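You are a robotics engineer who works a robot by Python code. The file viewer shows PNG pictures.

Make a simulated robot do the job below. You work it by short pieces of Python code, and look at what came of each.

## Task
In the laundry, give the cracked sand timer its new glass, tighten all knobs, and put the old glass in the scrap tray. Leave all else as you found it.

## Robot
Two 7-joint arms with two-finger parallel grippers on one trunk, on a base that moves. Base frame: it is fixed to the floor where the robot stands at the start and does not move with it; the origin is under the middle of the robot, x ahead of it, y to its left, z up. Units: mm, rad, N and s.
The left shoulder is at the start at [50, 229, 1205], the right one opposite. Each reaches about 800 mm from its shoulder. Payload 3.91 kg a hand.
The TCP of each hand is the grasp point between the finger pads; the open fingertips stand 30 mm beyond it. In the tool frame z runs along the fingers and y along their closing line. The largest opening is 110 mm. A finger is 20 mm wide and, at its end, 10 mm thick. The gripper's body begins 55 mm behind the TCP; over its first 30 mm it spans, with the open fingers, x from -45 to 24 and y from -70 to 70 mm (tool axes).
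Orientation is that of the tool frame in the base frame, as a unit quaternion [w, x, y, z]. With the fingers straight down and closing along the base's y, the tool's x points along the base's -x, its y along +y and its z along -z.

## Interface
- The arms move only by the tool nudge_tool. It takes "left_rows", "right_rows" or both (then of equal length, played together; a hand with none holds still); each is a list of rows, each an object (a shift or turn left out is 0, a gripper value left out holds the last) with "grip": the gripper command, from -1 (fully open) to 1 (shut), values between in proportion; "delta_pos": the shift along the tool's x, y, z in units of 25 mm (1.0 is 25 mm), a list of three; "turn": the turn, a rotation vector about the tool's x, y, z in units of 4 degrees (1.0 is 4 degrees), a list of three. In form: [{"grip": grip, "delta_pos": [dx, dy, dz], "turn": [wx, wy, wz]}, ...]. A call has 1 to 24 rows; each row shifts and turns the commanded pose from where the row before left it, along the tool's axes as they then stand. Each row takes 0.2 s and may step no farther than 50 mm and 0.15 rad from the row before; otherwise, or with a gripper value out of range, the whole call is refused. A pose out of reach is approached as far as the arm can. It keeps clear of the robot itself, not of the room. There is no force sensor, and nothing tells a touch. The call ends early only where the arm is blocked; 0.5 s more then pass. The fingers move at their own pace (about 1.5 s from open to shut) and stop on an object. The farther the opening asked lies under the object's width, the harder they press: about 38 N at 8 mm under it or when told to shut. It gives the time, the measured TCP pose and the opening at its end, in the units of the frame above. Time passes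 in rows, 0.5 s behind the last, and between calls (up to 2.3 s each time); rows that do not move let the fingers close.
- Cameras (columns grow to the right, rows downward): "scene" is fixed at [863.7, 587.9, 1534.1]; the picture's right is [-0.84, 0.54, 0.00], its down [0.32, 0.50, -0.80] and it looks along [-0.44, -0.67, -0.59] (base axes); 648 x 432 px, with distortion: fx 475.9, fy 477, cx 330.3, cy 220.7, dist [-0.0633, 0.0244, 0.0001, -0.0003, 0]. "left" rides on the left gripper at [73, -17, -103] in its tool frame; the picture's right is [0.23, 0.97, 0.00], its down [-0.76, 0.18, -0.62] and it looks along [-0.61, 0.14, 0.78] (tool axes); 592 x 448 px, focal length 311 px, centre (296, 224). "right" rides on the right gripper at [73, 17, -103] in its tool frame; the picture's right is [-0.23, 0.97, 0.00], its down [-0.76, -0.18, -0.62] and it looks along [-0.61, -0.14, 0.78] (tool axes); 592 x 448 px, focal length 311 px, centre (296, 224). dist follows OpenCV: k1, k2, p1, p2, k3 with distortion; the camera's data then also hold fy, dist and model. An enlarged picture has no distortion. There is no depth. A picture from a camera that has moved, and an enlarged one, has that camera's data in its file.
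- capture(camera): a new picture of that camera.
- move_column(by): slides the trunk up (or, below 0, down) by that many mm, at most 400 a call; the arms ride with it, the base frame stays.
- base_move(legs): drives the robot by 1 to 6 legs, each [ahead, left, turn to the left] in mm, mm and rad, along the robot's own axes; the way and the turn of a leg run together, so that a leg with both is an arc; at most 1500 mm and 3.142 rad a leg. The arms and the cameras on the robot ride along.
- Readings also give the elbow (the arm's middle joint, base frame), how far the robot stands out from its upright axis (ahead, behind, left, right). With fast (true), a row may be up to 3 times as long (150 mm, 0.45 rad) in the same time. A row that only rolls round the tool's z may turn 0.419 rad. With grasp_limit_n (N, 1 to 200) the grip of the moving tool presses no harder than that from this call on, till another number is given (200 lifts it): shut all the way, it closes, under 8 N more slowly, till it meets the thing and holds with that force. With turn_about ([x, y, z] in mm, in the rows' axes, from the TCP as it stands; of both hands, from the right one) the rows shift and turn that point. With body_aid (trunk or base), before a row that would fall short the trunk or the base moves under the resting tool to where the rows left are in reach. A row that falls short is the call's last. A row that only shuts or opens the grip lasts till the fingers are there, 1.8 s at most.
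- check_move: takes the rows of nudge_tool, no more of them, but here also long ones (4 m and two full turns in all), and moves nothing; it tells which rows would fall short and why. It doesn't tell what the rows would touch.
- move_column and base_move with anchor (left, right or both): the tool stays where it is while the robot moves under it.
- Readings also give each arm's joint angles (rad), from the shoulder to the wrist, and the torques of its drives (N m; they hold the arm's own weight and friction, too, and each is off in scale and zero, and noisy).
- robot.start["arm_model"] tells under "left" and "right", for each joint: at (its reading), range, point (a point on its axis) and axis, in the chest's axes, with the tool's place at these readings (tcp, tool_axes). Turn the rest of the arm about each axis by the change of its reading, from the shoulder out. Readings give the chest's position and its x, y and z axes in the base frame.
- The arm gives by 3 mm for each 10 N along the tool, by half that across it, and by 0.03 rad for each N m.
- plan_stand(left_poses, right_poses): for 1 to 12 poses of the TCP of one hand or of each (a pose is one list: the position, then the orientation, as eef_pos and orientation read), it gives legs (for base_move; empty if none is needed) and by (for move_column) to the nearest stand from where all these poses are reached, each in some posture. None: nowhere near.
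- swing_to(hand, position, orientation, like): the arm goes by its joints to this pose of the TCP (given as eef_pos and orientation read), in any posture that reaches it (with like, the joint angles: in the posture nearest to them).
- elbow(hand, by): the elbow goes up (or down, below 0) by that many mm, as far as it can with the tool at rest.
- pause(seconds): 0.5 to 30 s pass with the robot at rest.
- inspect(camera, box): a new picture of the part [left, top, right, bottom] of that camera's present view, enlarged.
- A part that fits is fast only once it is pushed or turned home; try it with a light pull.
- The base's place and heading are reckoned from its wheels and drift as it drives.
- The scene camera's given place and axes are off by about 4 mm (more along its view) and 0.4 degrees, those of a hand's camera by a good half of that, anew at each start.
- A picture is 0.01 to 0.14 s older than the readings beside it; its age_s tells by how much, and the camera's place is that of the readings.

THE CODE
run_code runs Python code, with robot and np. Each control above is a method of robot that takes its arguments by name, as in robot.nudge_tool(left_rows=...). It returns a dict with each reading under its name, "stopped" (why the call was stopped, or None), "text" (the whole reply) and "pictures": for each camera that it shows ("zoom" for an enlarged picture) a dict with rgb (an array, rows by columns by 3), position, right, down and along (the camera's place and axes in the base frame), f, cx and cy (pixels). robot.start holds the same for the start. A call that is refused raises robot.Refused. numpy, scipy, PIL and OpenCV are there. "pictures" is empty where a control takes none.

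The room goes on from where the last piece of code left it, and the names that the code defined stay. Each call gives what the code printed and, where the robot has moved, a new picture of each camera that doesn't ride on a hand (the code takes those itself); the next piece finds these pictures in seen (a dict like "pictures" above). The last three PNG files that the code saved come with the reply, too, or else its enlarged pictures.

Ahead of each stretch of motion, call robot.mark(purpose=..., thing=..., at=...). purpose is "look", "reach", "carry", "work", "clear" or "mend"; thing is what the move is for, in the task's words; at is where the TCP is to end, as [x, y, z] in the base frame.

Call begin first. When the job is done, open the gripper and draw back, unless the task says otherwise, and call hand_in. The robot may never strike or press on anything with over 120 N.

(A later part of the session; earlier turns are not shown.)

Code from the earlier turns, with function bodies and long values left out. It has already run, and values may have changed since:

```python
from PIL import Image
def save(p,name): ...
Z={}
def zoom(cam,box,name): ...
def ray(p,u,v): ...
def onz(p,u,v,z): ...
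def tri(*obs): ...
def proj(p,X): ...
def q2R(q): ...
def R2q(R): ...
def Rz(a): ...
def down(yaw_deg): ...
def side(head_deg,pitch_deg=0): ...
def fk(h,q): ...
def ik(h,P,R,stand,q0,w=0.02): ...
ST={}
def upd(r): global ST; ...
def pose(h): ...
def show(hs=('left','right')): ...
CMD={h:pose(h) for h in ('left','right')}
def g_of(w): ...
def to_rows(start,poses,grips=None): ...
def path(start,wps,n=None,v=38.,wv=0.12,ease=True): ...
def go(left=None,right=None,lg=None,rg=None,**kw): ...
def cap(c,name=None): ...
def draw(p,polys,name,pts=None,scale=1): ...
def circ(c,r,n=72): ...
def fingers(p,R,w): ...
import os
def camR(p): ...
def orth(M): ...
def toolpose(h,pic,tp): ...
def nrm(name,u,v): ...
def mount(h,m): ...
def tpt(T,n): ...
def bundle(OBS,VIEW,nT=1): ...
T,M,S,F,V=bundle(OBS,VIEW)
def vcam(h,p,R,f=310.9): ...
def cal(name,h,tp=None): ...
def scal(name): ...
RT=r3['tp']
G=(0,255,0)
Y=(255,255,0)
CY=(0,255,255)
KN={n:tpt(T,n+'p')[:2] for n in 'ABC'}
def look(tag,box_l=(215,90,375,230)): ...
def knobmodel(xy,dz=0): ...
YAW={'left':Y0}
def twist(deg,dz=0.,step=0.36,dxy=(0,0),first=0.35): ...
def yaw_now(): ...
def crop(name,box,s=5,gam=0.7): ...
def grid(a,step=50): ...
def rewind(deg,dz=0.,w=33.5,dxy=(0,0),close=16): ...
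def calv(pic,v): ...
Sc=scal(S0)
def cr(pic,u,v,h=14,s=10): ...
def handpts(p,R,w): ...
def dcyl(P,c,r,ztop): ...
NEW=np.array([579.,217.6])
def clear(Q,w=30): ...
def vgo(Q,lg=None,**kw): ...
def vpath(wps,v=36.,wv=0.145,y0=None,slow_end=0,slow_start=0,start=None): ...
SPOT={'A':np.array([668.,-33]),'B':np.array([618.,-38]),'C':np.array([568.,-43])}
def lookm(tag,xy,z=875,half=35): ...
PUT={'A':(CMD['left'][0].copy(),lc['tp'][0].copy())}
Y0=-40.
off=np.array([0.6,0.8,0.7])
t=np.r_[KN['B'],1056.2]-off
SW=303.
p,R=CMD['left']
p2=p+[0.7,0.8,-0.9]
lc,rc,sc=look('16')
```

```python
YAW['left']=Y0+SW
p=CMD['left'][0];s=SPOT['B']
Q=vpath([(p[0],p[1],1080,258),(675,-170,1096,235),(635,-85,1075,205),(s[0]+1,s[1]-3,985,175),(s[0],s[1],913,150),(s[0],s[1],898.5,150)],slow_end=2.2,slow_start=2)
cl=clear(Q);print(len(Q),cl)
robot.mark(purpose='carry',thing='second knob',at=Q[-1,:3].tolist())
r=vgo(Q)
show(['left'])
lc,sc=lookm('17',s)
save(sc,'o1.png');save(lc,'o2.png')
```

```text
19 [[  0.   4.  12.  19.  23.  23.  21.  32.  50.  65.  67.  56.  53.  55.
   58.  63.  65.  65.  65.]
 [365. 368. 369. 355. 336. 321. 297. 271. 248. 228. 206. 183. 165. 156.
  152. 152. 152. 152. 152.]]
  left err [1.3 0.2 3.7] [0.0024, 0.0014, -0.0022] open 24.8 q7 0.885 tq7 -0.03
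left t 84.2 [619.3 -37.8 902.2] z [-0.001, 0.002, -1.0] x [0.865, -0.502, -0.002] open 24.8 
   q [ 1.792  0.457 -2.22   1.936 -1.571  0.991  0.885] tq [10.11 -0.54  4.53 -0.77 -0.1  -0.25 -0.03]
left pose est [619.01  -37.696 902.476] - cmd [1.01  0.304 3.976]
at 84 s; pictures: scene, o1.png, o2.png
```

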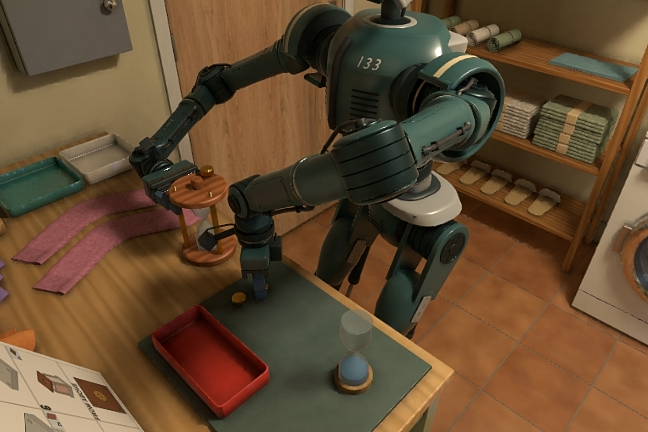

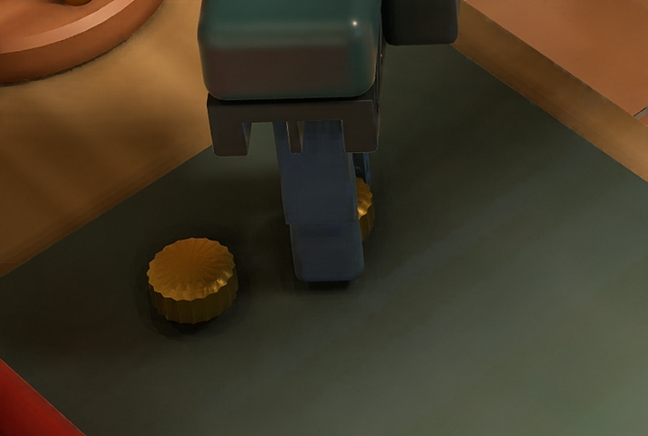

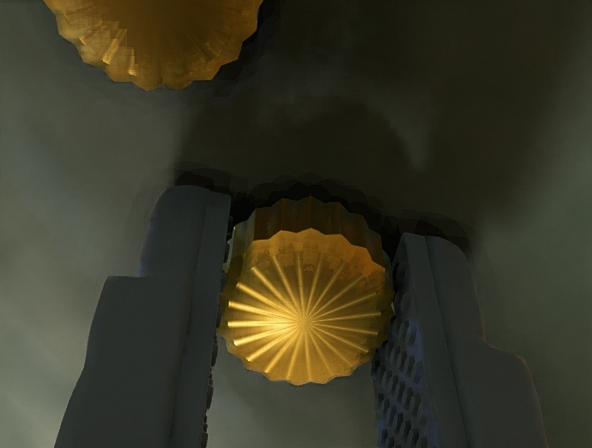

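```python
PUT['B']=(CMD['left'][0].copy(),lc['tp'][0].copy())
robot.mark(purpose='clear',thing='second knob',at=CMD['left'][0].tolist())
r=go(left=[CMD['left']],lg=35)
print(np.array(ST['left_joint torques']))
t=np.r_[KN['C'],1056.2]-[0,0,2.5]
Q=vpath([(s[0],s[1],935,140),(618,-70,1050,95),(620,-170,1096,35),(t[0],t[1],1088,-20),(t[0],t[1],1076,-32)])
print(len(Q));cl=clear(Q,35);print(cl[0]);assert cl[0,:-3].min()>15
robot.mark(purpose='reach',thing='third knob',at=t.tolist())
r=vgo(Q,lg=35)
lc,rc,sc=look('18',box_l=(215,70,375,210))
draw(lc,knobmodel(KN['C']),'o1')
```

```text
left err [1.4 1.2 3.3] [0.0024, 0.0014, -0.0022] open 34.7 q7 0.885 tq7 0.03
[11.27 -0.21  4.96 -0.34  0.04 -0.09  0.03]
23
[69. 57. 45. 45. 59. 75. 88. 75. 60. 43. 28. 19. 22. 24. 24. 24. 23. 22.
 20. 19. 16. 10.  4.]
  left err [-0.757 -0.586  3.1  ] [-0.0008, 0.0044, -0.0072] open 34.7 q7 -2.218 tq7 0.0
left pose est - cmd [-1.655 -1.425  3.662]  right read [ 661.5 -255.9  988.1] 86.5 [-0.553, 0.44, 0.554, 0.44]
at 90 s; pictures: scene, o1.png
```

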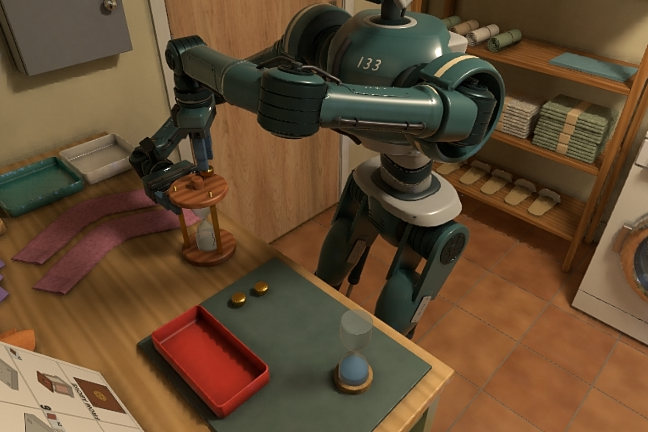

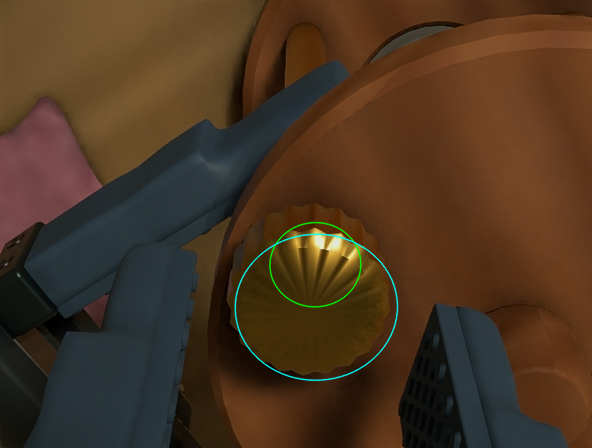

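```python
off=np.array([-0.3,-0.7,3.4])
t=np.r_[KN['C'],1056.2]-off
r=vgo(vpath([(t[0],t[1],t[2],Y0)],v=9))
lc,rc,sc=look('19')
print('tool - knob',lc['tp'][0]-np.r_[KN['C'],1056.2])
draw(lc,[(circ(lc['tp'][0]-[0,0,33.6-16.7],13.2),CY)],'o1');save(rc,'o2.png')
```

```text
left err [-1.657  1.314  3.1  ] [0.0007, 0.0019, -0.0061] open 34.7 q7 -2.349 tq7 0.0
left pose est - cmd [-2.127  0.863  3.072]  right read [ 661.5 -255.9  988.1] 86.5 [-0.554, 0.44, 0.554, 0.44]
tool - knob [-1.827  1.563 -0.328]
at 91 s; pictures: scene, o1.png, o2.png
```

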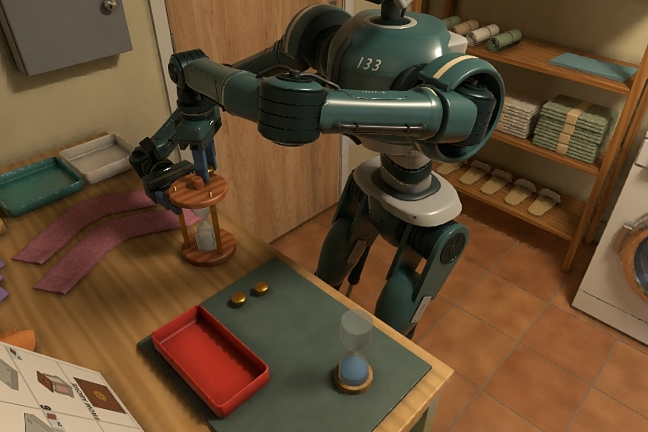

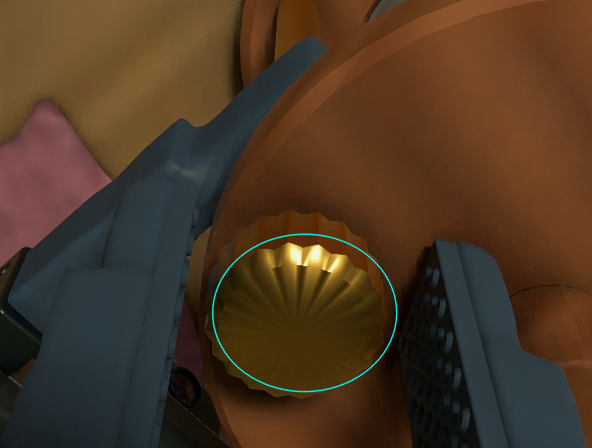

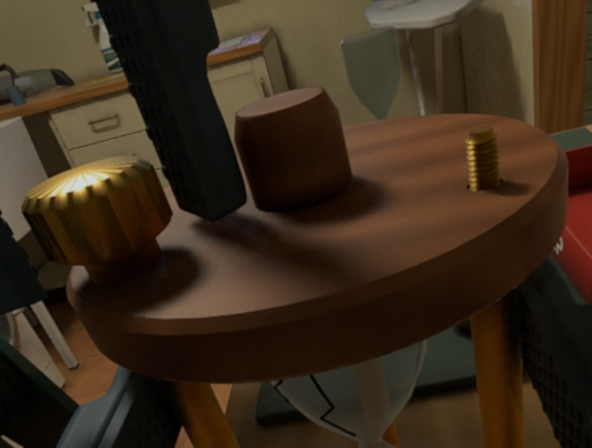

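```python
robot.mark(purpose='work',thing='unscrew third knob',at=np.r_[KN['C'],1059].tolist())
p,R=CMD['left'];p2=p+[0.6,-1.2,0.1]
r=go(left=[(p2,R),(p2,R)],lg=16)
r=go(left=twist(SW,1.0));look('20')
r=rewind(-SW,-0.2)
r=go(left=twist(SW,1.0));lc,rc,sc=look('21')
YAW['left']=Y0+SW
Image.fromarray(grid(np.hstack([crop(n,(0,110,197,310),2) for n in ('r19','r20','r21')]),20)).save('o1.png')
draw(lc,[(circ(lc['tp'][0]-[0,0,33.6-16.7],13.2),CY)],'o3')
```

```text
left err [-1.757  0.814  3.7  ] [0.0007, 0.0019, -0.0061] open 25.0 q7 -2.351 tq7 0.03
  left err [-1.057  0.114  2.4  ] [0.0045, 0.004, 0.0005] open 25.2 q7 2.672 tq7 0.06
left pose est - cmd [-1.807 -0.085  2.177]  right read [ 661.1 -257.7  988.1] 86.5 [0.556, -0.439, -0.553, -0.438]
  left err [-1.157 -0.086  3.7  ] [-0.0019, 0.0007, -0.0068] open 24.7 q7 -2.346 tq7 0.06
  left err [-1.057 -0.586  2.9  ] [-0.0013, 0.0015, -0.0038] open 24.7 q7 2.684 tq7 0.05
left pose est - cmd [-0.846 -0.646  3.03 ]  right read [ 661.1 -256.7  988.9] 86.5 [0.554, -0.44, -0.554, -0.439]
at 103 s; pictures: scene, o1.png, o3.png
```

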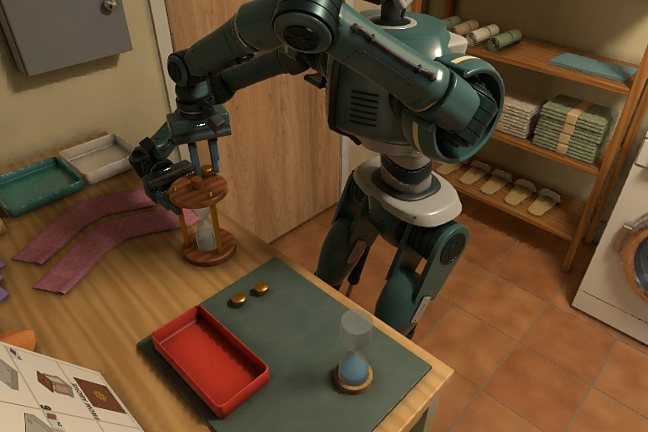

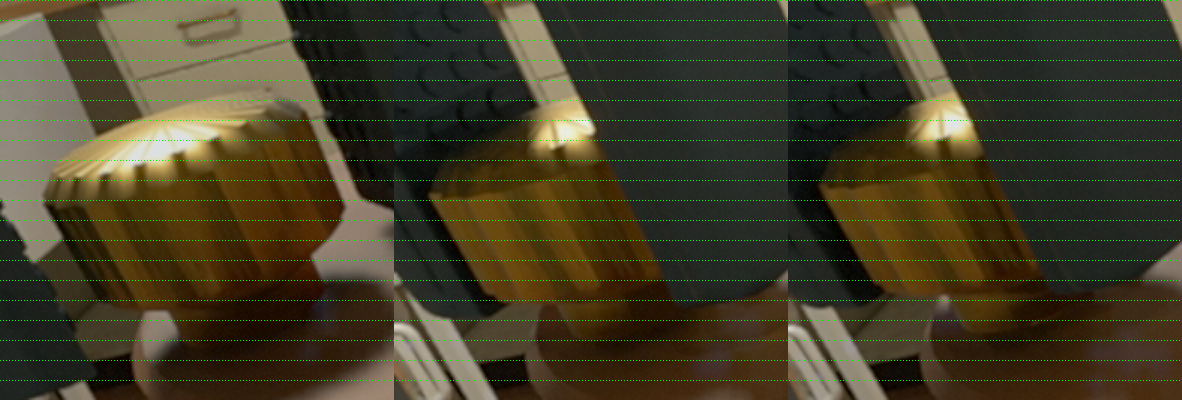

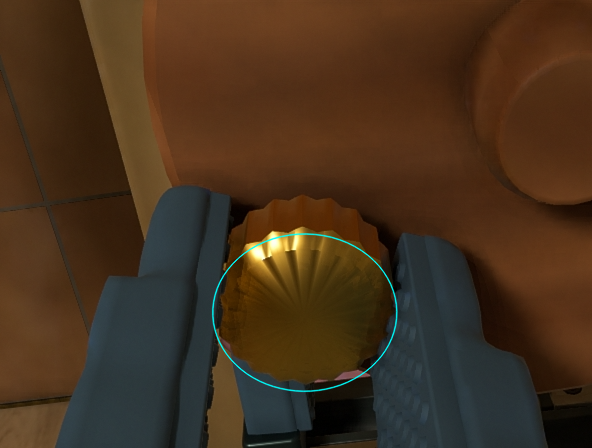

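```python
r=rewind(-SW,-0.6)
r=go(left=twist(SW,1.0));look('22')
r=rewind(-SW,-0.5)
r=go(left=twist(SW,3.0));lc,rc,sc=look('23')
Image.fromarray(grid(np.hstack([crop(n,(0,90,197,310),2) for n in ('r21','r22','r23')]),20)).save('o1.png')
draw(lc,[(circ(lc['tp'][0]-[0,0,33.6-16.7],13.2),CY)],'o3')
```

```text
left err [-1.257 -0.186  3.8  ] [0.0, 0.0, -0.0105] open 24.9 q7 -2.351 tq7 0.09
  left err [-1.557  0.414  5.9  ] [-0.0026, 0.003, -0.0051] open 24.9 q7 2.697 tq7 0.06
left pose est - cmd [-1.181  0.032  6.026]  right read [ 661.  -256.4  988.9] 86.5 [-0.553, 0.44, 0.554, 0.44]
  left err [-1.557  0.114  6.5  ] [0.0005, -0.0044, -0.0124] open 24.9 q7 -2.347 tq7 0.06
  left err [-1.157  0.114  5.3  ] [-0.0013, 0.0015, -0.0123] open 24.9 q7 2.698 tq7 0.0
left pose est - cmd [-1.371 -0.396  5.063]  right read [ 660.9 -256.6  988.8] 86.5 [-0.553, 0.44, 0.554, 0.44]
at 119 s; pictures: scene, o1.png, o3.png
```

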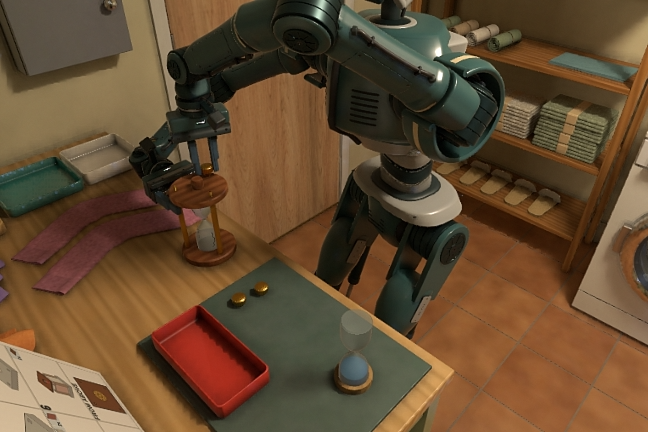

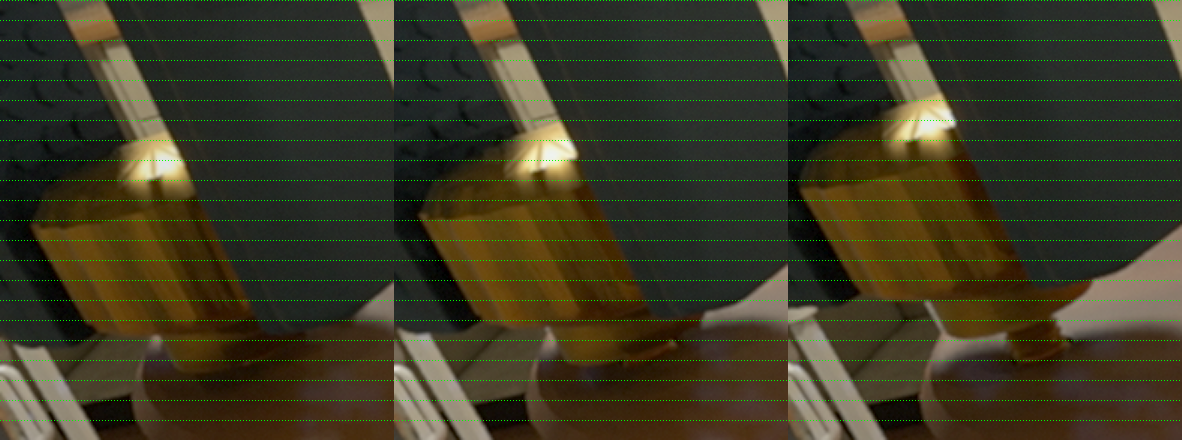

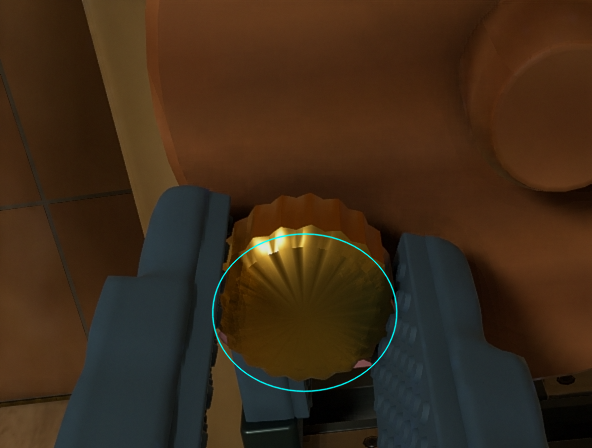

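```python
def fingers2(p,R,w,col):
    out=[]
    for s in (-1,1):
        a=s*(w/2+0.6)
        out.append((np.array([[9.8,a,10],[9.8,a,30],[-9.8,a,30],[-9.8,a,10]])@R.T+p,col))
    return out
print(ST['text'])
tp=lc['tp'];cp,cR=CMD['left']
pl=fingers2(tp[0],tp[1],24.9,G)+fingers2(cp,cR,24.9,(255,0,0))+[(circ(tpt(T,'Op'),12),Y),(circ(tpt(T,'Op'),55.5),Y)]
draw(rc,pl,'o1',scale=2);draw(sc,pl,'o2',scale=2)
```

```text
time: 119.1
left_eef_pos: [621.8, -252.8, 1062.9]
left_orientation: [0.0, 0.753, 0.658, -0.001]
left_opening: 24.9
left_joint angles: [2.211, -0.208, -2.128, 1.445, -0.761, 1.101, 2.698]
left_joint torques: [11.22, 4.96, 3.83, -4.43, -0.03, -0.08, 0.0]
left_elbow: [524.8, 6.2, 1374.8]
right_eef_pos: [660.9, -256.6, 988.8]
right_orientation: [-0.553, 0.44, 0.554, 0.44]
right_opening: 86.5
right_joint angles: [0.916, 0.836, -1.292, 1.454, -0.3, 1.203, -1.855]
right_joint torques: [12.76, 3.36, 6.65, 2.72, 0.95, 0.22, -0.09]
right_elbow: [459.9, -591.9, 1075.0]
left joints allow a turn about the tool's z of: [5.934, -0.524]
trunk travel left (down, up): [-425.0, 78.0]
robot x, y, heading: [230.0, -146.4, -0.002]
stands out: [524.0, 295.0, 295.0, 514.0]
chest position: [229.2, -144.9, 1205.4]
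chest axes: [[1.0, 0.002, 0.0], [-0.002, 1.0, 0.0001], [0.0, -0.0001, 1.0]]
at 119 s; pictures: o1.png, o2.png
```

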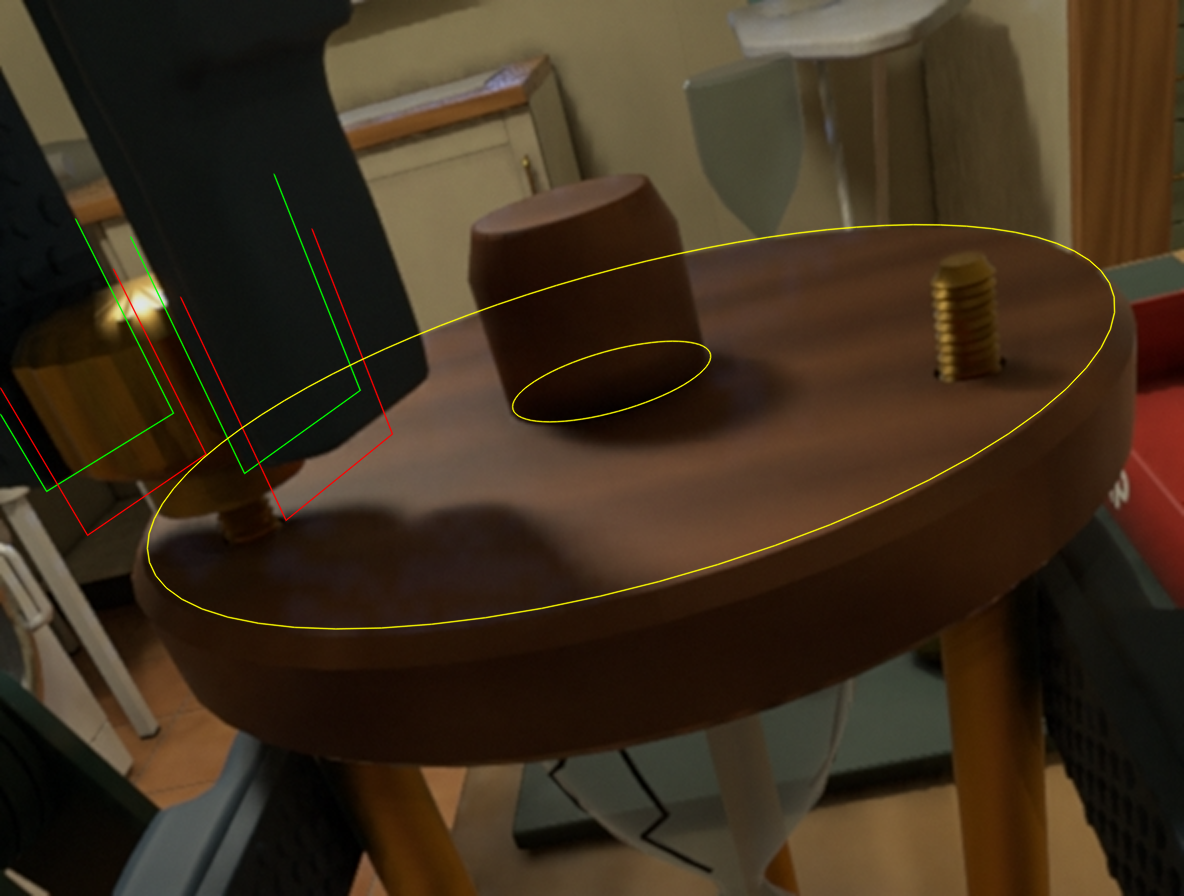

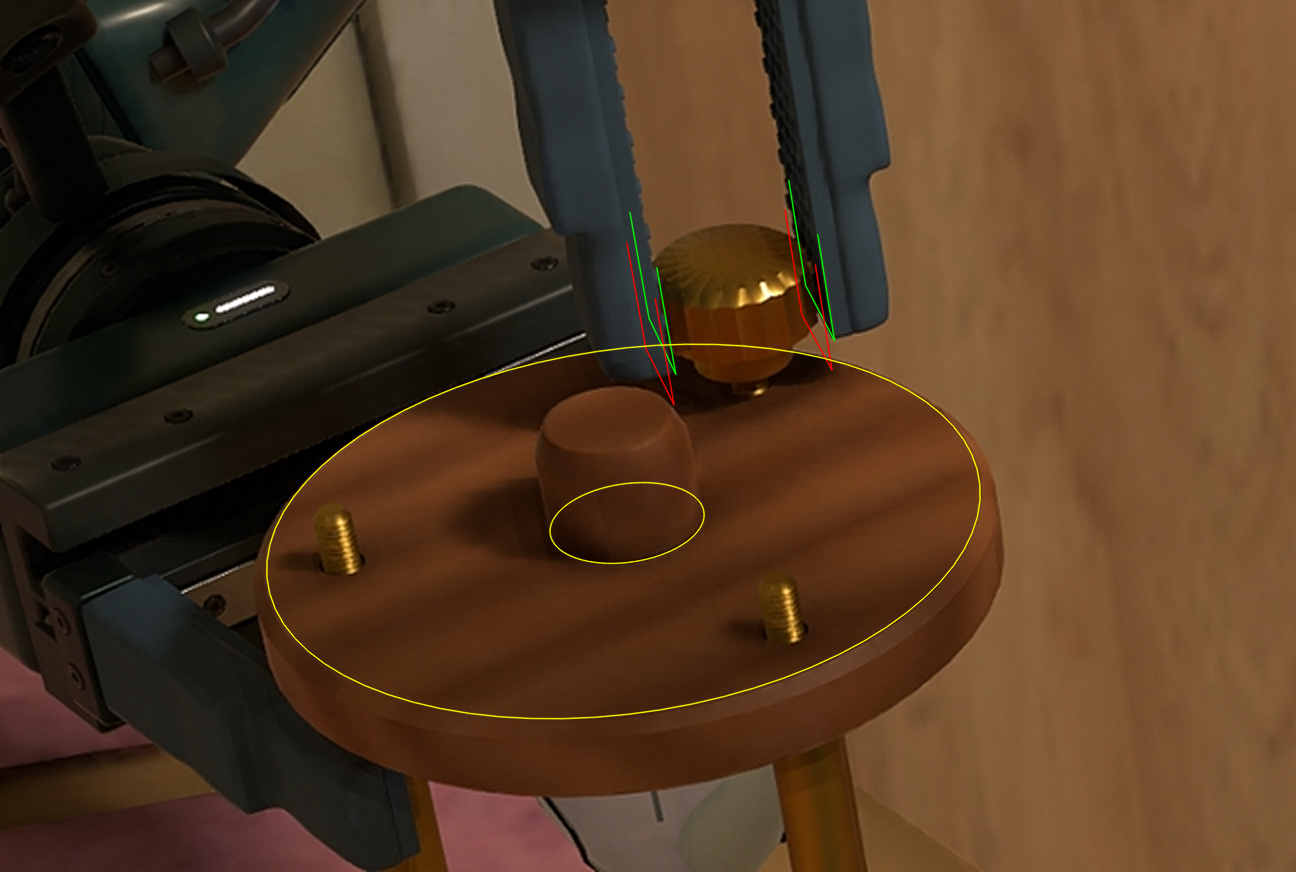

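```python
CMD['left']=(CMD['left'][0]+[-1.0,0,5.3],CMD['left'][1])
YAW['left']=Y0+SW-0.5;CMD['left']=(CMD['left'][0],down(YAW['left']))
p=CMD['left'][0];s=SPOT['C']
Q=vpath([(p[0],p[1],1083,258),(605,-175,1096,235),(578,-90,1075,205),(s[0]+1,s[1]-3,985,175),(s[0],s[1],916,150),(s[0],s[1],901.3,150)],slow_end=2.2,slow_start=2)
cl=clear(Q);print(len(Q),cl)
robot.mark(purpose='carry',thing='third knob',at=Q[-1,:3].tolist())
r=vgo(Q)
show(['left'])
lc,sc=lookm('24',s)
save(sc,'o1.png');save(lc,'o2.png')
zoom('right',[110,0,430,225],'r24');os.remove('r24.png');zoom('scene',[150,145,250,215],'st24');os.remove('st24.png')
```

```text
19 [[  0.   7.  14.  20.  24.  23.  29.  48.  65.  78.  71.  64.  66.  71.
   78.  69.  66.  66.  66.]
 [372. 375. 373. 352. 326. 308. 290. 271. 248. 228. 204. 185. 173. 165.
  158. 155. 154. 154. 154.]]
  left err [ 0.7 -1.9  2. ] [0.0039, -0.001, 0.0016] open 24.9 q7 1.091 tq7 -0.02
left t 123.2 [568.7 -44.9 903.3] z [0.001, 0.004, -1.0] x [0.867, -0.499, -0.001] open 24.9 
   q [ 1.812  0.45  -2.234  2.11  -1.667  0.988  1.091] tq [ 9.14  0.19  4.42 -0.51 -0.08 -0.18 -0.02]
left pose est [568.417 -45.136 903.227] - cmd [ 0.417 -2.136  1.927]
r24 (448, 592, 3) {'position': array([ 701.1, -352.9, 1060.6]), 'right': array([ 0.948,  0.221, -0.228]), 'down': array([-0.032, -0.647, -0.762]), 'along': array([-0.316,  0.73 , -0.606]), 'f': 575.1, 'cx': 344.1, 'cy': 414.4, 'age_s': 0.081}
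st24 (436, 648, 3) {'position': array([ 863.7,  587.9, 1534.1]), 'right': array([-0.839,  0.544,  0.   ]), 'down': array([ 0.324,  0.499, -0.804]), 'along': array([-0.437, -0.674, -0.595]), 'f': 2941.3, 'cx': 1135.1, 'cy': 471.5, 'age_s': 0.102}
at 123 s; pictures: scene, o1.png, o2.png
```

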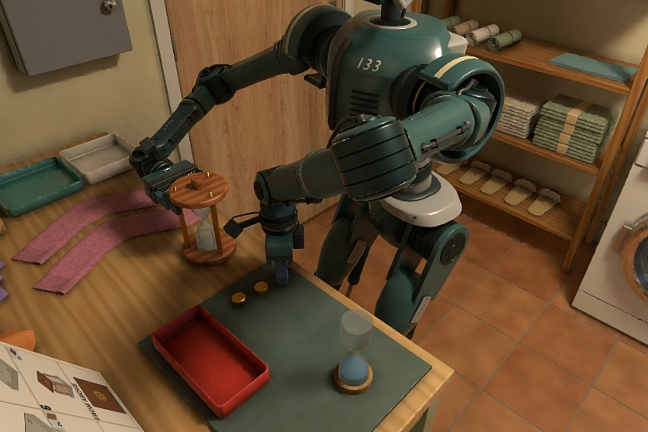

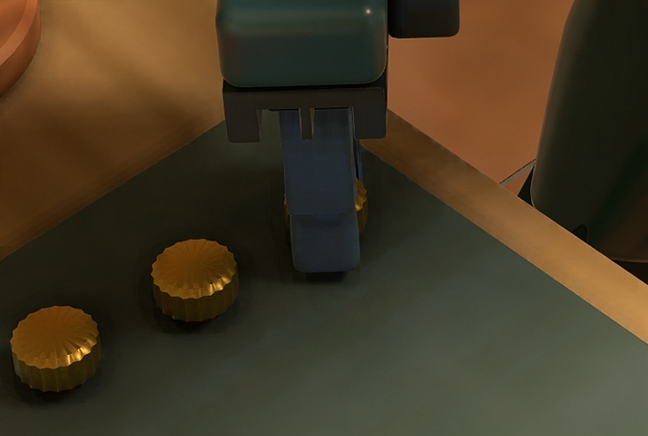

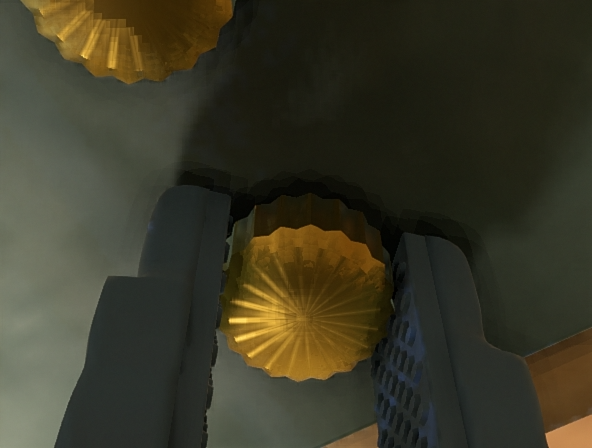

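```python
PUT['C']=(CMD['left'][0].copy(),lc['tp'][0].copy())
robot.mark(purpose='clear',thing='third knob',at=CMD['left'][0].tolist())
p,R=CMD['left']
r=go(left=[(p+[0,0,0.5],R)],lg=35)
O=T[:2].copy()
Q=vpath([(s[0],s[1]-1,940,150),(585,-85,1055,150),(625,-170,1096,150),(O[0],O[1],1090,150),(O[0],O[1],1078,150)],slow_end=1.5)
print(len(Q));cl=clear(Q,36);print(cl[0]);assert cl[0,:-3].min()>15
robot.mark(purpose='reach',thing='top plate of the sand timer',at=[O[0],O[1],1055])
r=vgo(Q,lg=36)
lc,rc,sc=look('25',box_l=(170,25,420,235))
def platemodel(c=None,th=None,z=1022.6):
    c=T[:2] if c is None else c;th=T[2] if th is None else th
    o=[(circ(np.r_[c,z],55.5),Y),(circ(np.r_[c,z+19],9.5),CY)]
    for k in range(3):
        a=th+k*2*np.pi/3;o.append((circ(np.r_[c+T[3]*np.array([np.cos(a),np.sin(a)]),z],3.6),G))
    return o
draw(lc,platemodel(),'o1',scale=2)
```

```text
left err [ 0.1 -0.2 -0.6] [0.0039, -0.001, -0.0003] open 35.0 q7 1.091 tq7 0.07
12
[65. 63. 63. 76. 75. 54. 27. 24. 22. 18. 11.  6.]
  left err [ 0.806 -0.911  2.   ] [0.0039, -0.001, 0.0016] open 35.9 q7 0.801 tq7 0.07
left pose est - cmd [ 0.276 -1.013  2.311]  right read [ 660.9 -256.6  988.8] 86.5 [-0.553, 0.44, 0.554, 0.44]
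at 127 s; pictures: scene, o1.png
```

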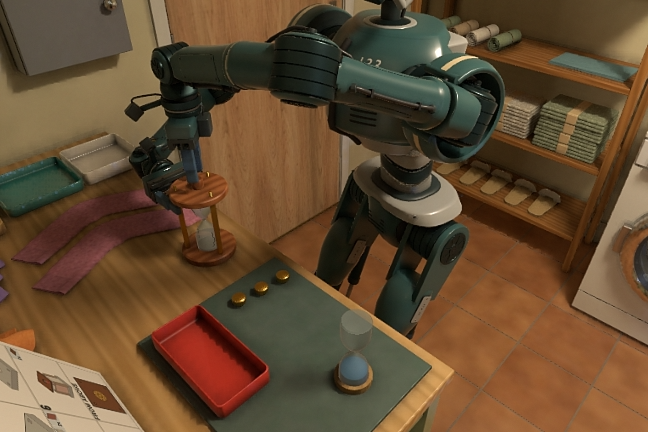

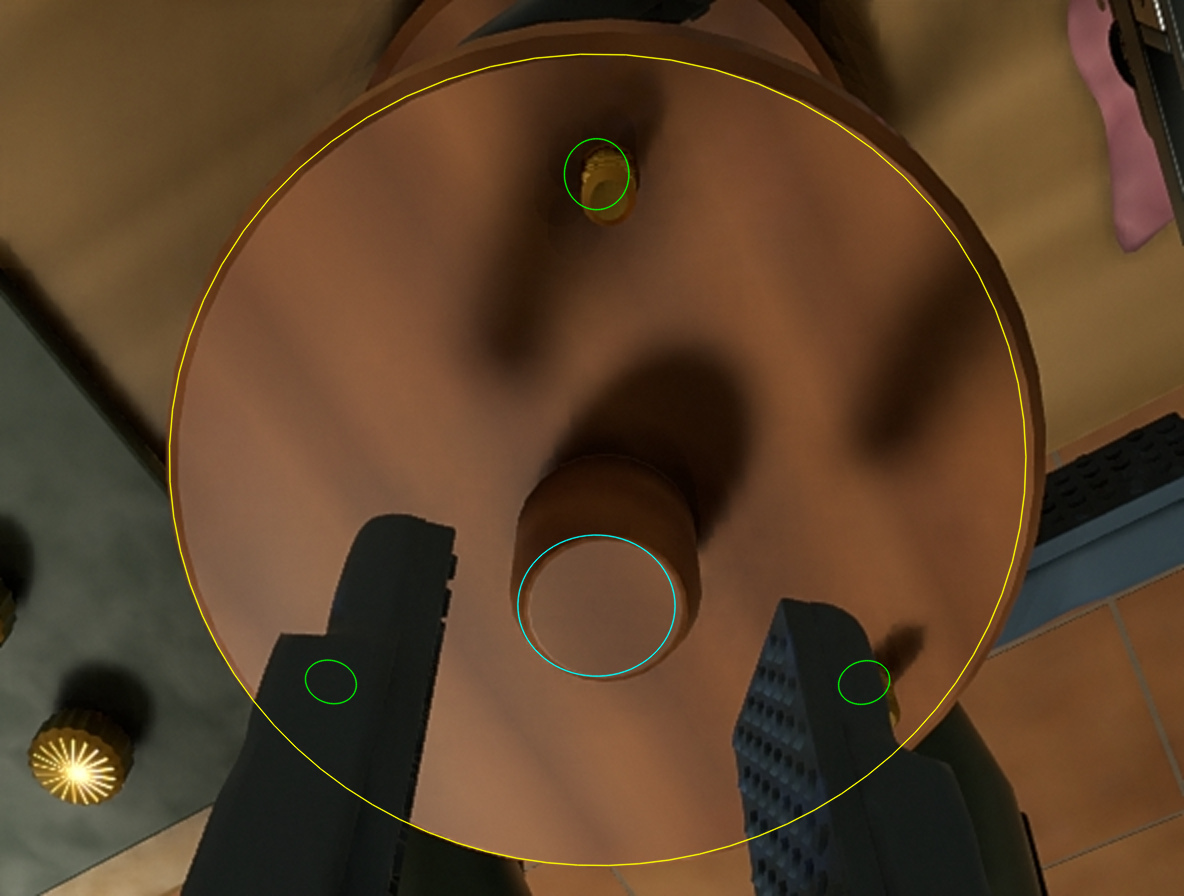

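```python
t=np.r_[O,1055.3]-[0.6,0,2.0]
r=vgo(vpath([(t[0],t[1],t[2],150)],v=10))
lc,rc,sc=look('26',box_l=(150,5,440,250))
def relplate(lc,dz=32.7):
    p,R=lc['tp'];return platemodel(p[:2],None,p[2]-dz)
draw(lc,relplate(lc),'o1',scale=2);save(rc,'o2.png')
```

```text
left err [-0.094 -0.511 -0.9  ] [0.0014, -0.0024, 0.0016] open 35.9 q7 0.822 tq7 0.03
left pose est - cmd [-0.521 -1.09  -0.381]  right read [ 660.9 -256.6  988.8] 86.5 [-0.554, 0.44, 0.554, 0.44]
at 128 s; pictures: scene, o1.png, o2.png
```

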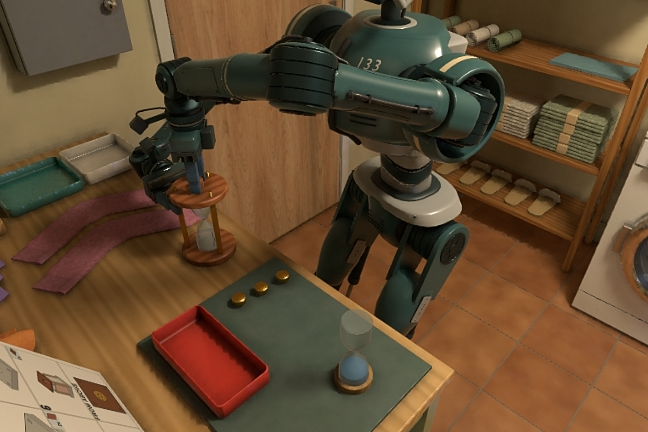

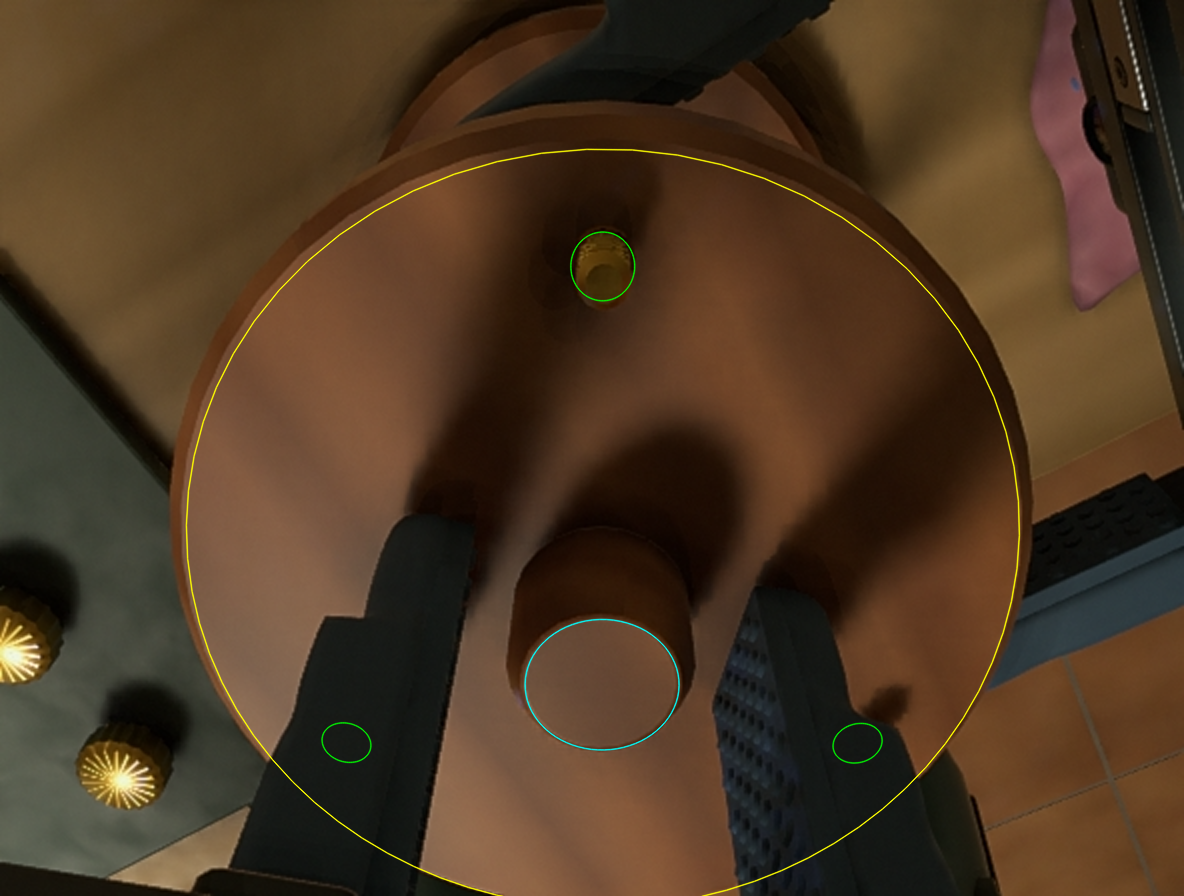

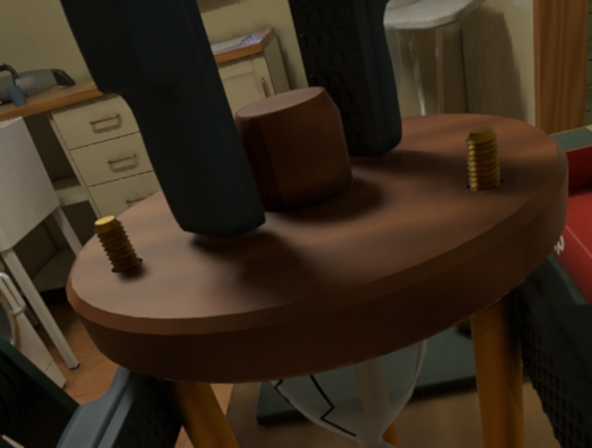

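```python
robot.mark(purpose='carry',thing='top plate of the sand timer',at=(CMD['left'][0]+[0,0,30]).tolist())
p,R=CMD['left'];p=p+[0,0,0.8]
r=go(left=[(p,R),(p,R)],lg=14)
LB=(150,5,440,250)
look('27',box_l=LB);PG=dict(cmd=CMD['left'],q=ST['left_joint angles'],read=pose('left'))
r=go(left=[(p+[0,0,z],R) for z in (2,6,11,16,21,26,30)])
lc,rc,sc=look('28',box_l=LB)
save(lc,'o1.png');save(rc,'o2.png');save(sc,'o3.png')
show()
```

```text
left err [ 0.006 -0.011  0.8  ] [0.0014, -0.0024, 0.0016] open 22.6 q7 0.819 tq7 0.02
left pose est - cmd [ 0.187 -0.412  0.909]  right read [ 660.9 -256.6  988.8] 86.5 [-0.554, 0.439, 0.554, 0.439]
  left err [1.206 0.689 1.5  ] [0.0014, -0.0024, 0.0016] open 22.6 q7 0.803 tq7 -0.03
left pose est - cmd [0.503 0.19  1.533]  right read [ 660.9 -256.6  988.8] 86.5 [0.554, -0.44, -0.553, -0.44]
left t 130.2 [ 654.6 -221.7 1085.6] z [0.002, 0.001, -1.0] x [0.867, -0.499, 0.001] open 22.6 
   q [ 1.986 -0.016 -1.852  1.417 -1.11   1.377  0.803] tq [12.2   3.2   5.56 -2.95  0.07  0.   -0.03]
right t 130.2 [ 660.9 -256.6  988.8] z [-0.226, 0.974, 0.001] x [0.001, -0.001, 1.0] open 86.5 
   q [ 0.916  0.838 -1.29   1.456 -0.3    1.201 -1.854] tq [12.79  3.07  6.68  2.74  0.91  0.19 -0.05]
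at 130 s; pictures: scene, o1.png, o2.png, o3.png
```

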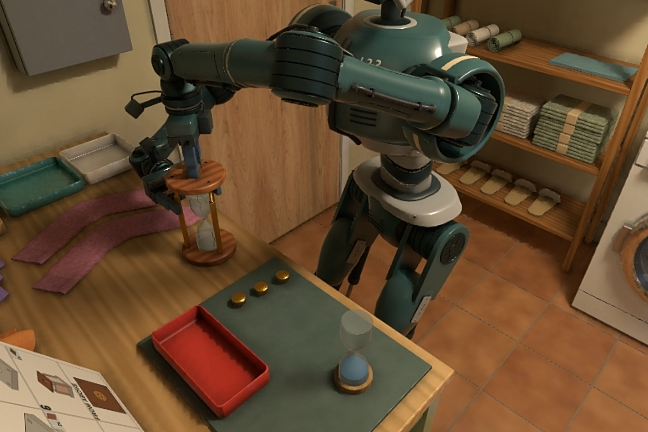

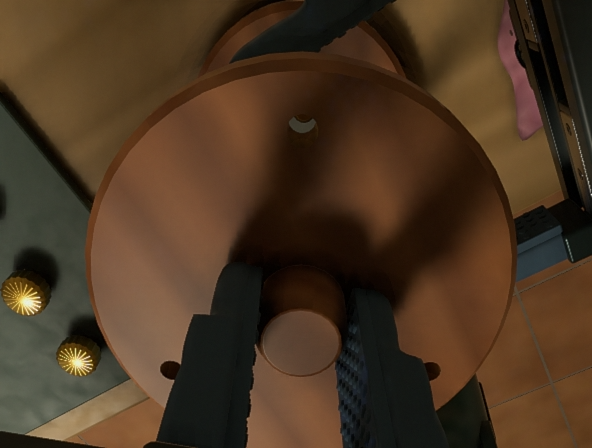

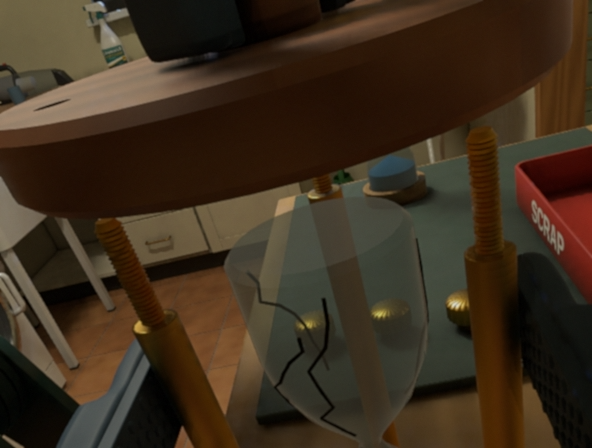

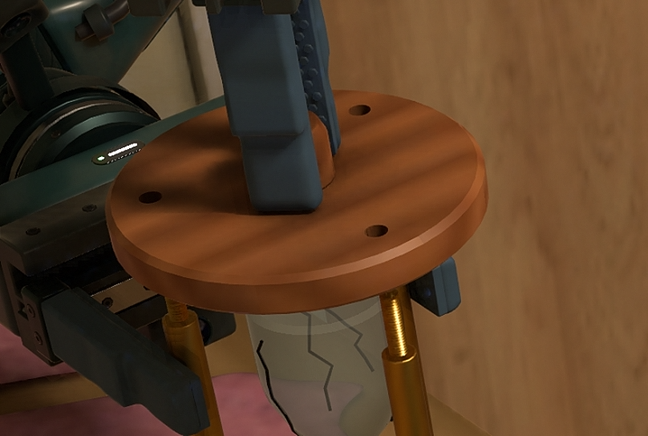

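```python
print('shoulder',tri((rc,490,251),(sc,180,322)),tri((rc,324,194),(sc,400,352)))
PL=np.array([622.,78.])
p=CMD['left'][0]
Q=vpath([(652,-200,1093,150),(640,-90,1085,150),(626,40,1020,150),(PL[0],PL[1]-1,960,150),(PL[0],PL[1],928,150),(PL[0],PL[1],912.3,150)],slow_end=2.5,slow_start=1.2,v=32)
print(Q);print(clear(Q,23))
robot.mark(purpose='carry',thing='top plate of the sand timer',at=Q[-1,:3].tolist())
r=vgo(Q)
show(['left'])
r=robot.inspect(camera='left',box=list(LB));Z['l29']=r['pictures']['zoom'];lc=cal('l29','left');print(lc['tp'][0])
u,v=proj(Sc,np.r_[PL,880])[0];Z['s29']=robot.inspect(camera='scene',box=[int(u-66),int(v-44),int(u+66),int(v+44)])['pictures']['zoom']
Z['r29']=robot.inspect(camera='right',box=[110,50,430,275])['pictures']['zoom']
save(lc,'o1.png');save(Z['s29'],'o2.png');save(Z['r29'],'o3.png')
```

```text
shoulder (array([ 695.884, -234.474, 1007.517]), [0.4, 0.4]) (array([ 643.708, -180.539, 1007.836]), [0.3, 0.3])
[[ 652.865 -212.475 1089.947  150.   ]
 [ 651.253 -190.852 1092.88   150.   ]
 [ 648.177 -161.097 1091.53   150.   ]
 [ 644.265 -127.267 1088.968  150.   ]
 [ 640.491  -94.485 1085.559  150.   ]
 [ 637.22   -64.283 1079.535  150.   ]
 [ 633.919  -33.641 1068.18   150.   ]
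 [ 630.756   -4.208 1052.858  150.   ]
 [ 627.91    22.27  1035.002  150.   ]
 [ 625.532   44.302 1015.808  150.   ]
 [ 623.213   65.287  990.448  150.   ]
 [ 622.002   76.92   961.106  150.   ]
 [ 622.      77.996  928.765  150.   ]
 [ 622.      78.     918.858  150.   ]
 [ 622.      78.     913.274  150.   ]
 [ 622.      78.     912.3    150.   ]]
[[ 18.  21.  20.  22.  49.  78. 103. 113. 128. 144. 162. 173. 174. 174.
  174. 174.]
 [357. 339. 311. 280. 250. 222. 190. 158. 127.  98.  67.  46.  45.  45.
   45.  45.]]
  left err [ 0.9 -1.1  2.5] [0.0033, -0.003, 0.0016] open 22.6 q7 0.607 tq7 0.02
left t 133.6 [622.9  76.9 914.8] z [0.003, 0.003, -1.0] x [0.867, -0.499, 0.001] open 22.6 
   q [ 1.798  0.862 -2.192  2.023 -1.635  1.105  0.607] tq [10.02 -0.39  5.23  0.33 -0.05 -0.16  0.02]
[622.202  76.324 913.9  ]
at 134 s; pictures: scene, o1.png, o2.png, o3.png
```

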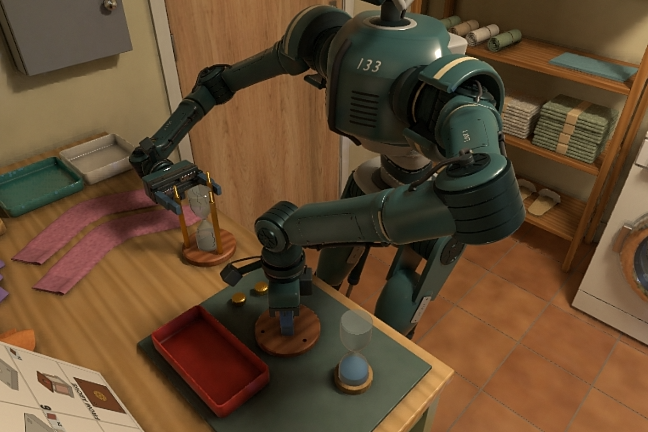

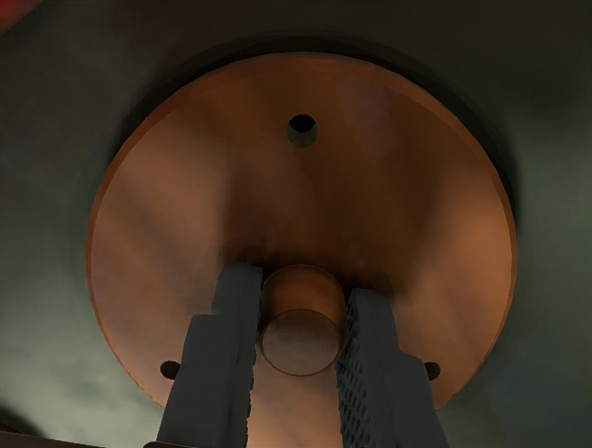

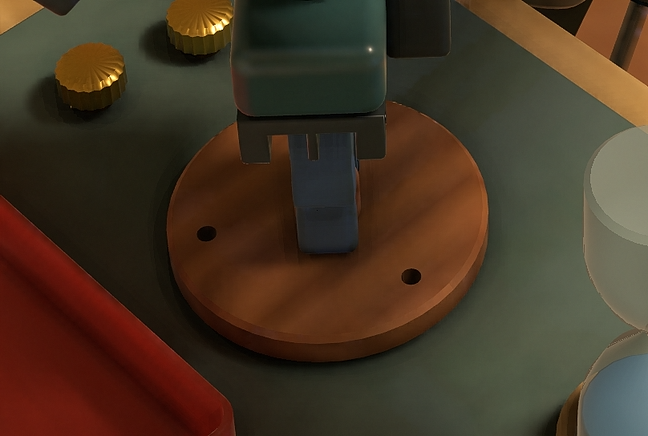

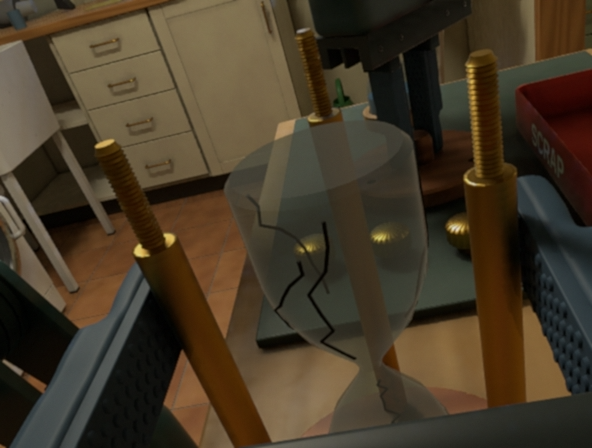

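```python
PLATE=dict(cmd=CMD['left'][0].copy(),est=lc['tp'][0].copy())
r29=cal('r29','right',RT)
zoom('scene',[160,170,250,270],'s30');zoom('scene',[320,300,395,400],'s31')
def glassmodel(c,zt,zb,r=22.5): return [(circ(np.r_[c,zt],r),G),(circ(np.r_[c,zt-25],r),Y),(circ(np.r_[c,zb],r),G)]
draw(r29,glassmodel(O,1011,878),'o1',scale=2);draw(scal('s30'),glassmodel(O,1011,878),'o2',scale=2);draw(scal('s31'),glassmodel(NEW,1005,880),'o3',scale=2)
os.remove('s30.png');os.remove('s31.png')
```

```text
s30 (436, 648, 3) {'position': array([ 863.7,  587.9, 1534.1]), 'right': array([-0.839,  0.544,  0.   ]), 'down': array([ 0.324,  0.499, -0.804]), 'along': array([-0.437, -0.674, -0.595]), 'f': 2063.9, 'cx': 870.5, 'cy': 221.0, 'age_s': 0.079}
s31 (436, 648, 3) {'position': array([ 863.7,  587.9, 1534.1]), 'right': array([-0.839,  0.544,  0.   ]), 'down': array([ 0.324,  0.499, -0.804]), 'along': array([-0.437, -0.674, -0.595]), 'f': 2048.3, 'cx': 205.5, 'cy': -341.3, 'age_s': 0.079}
at 134 s; pictures: o1.png, o2.png, o3.png
```

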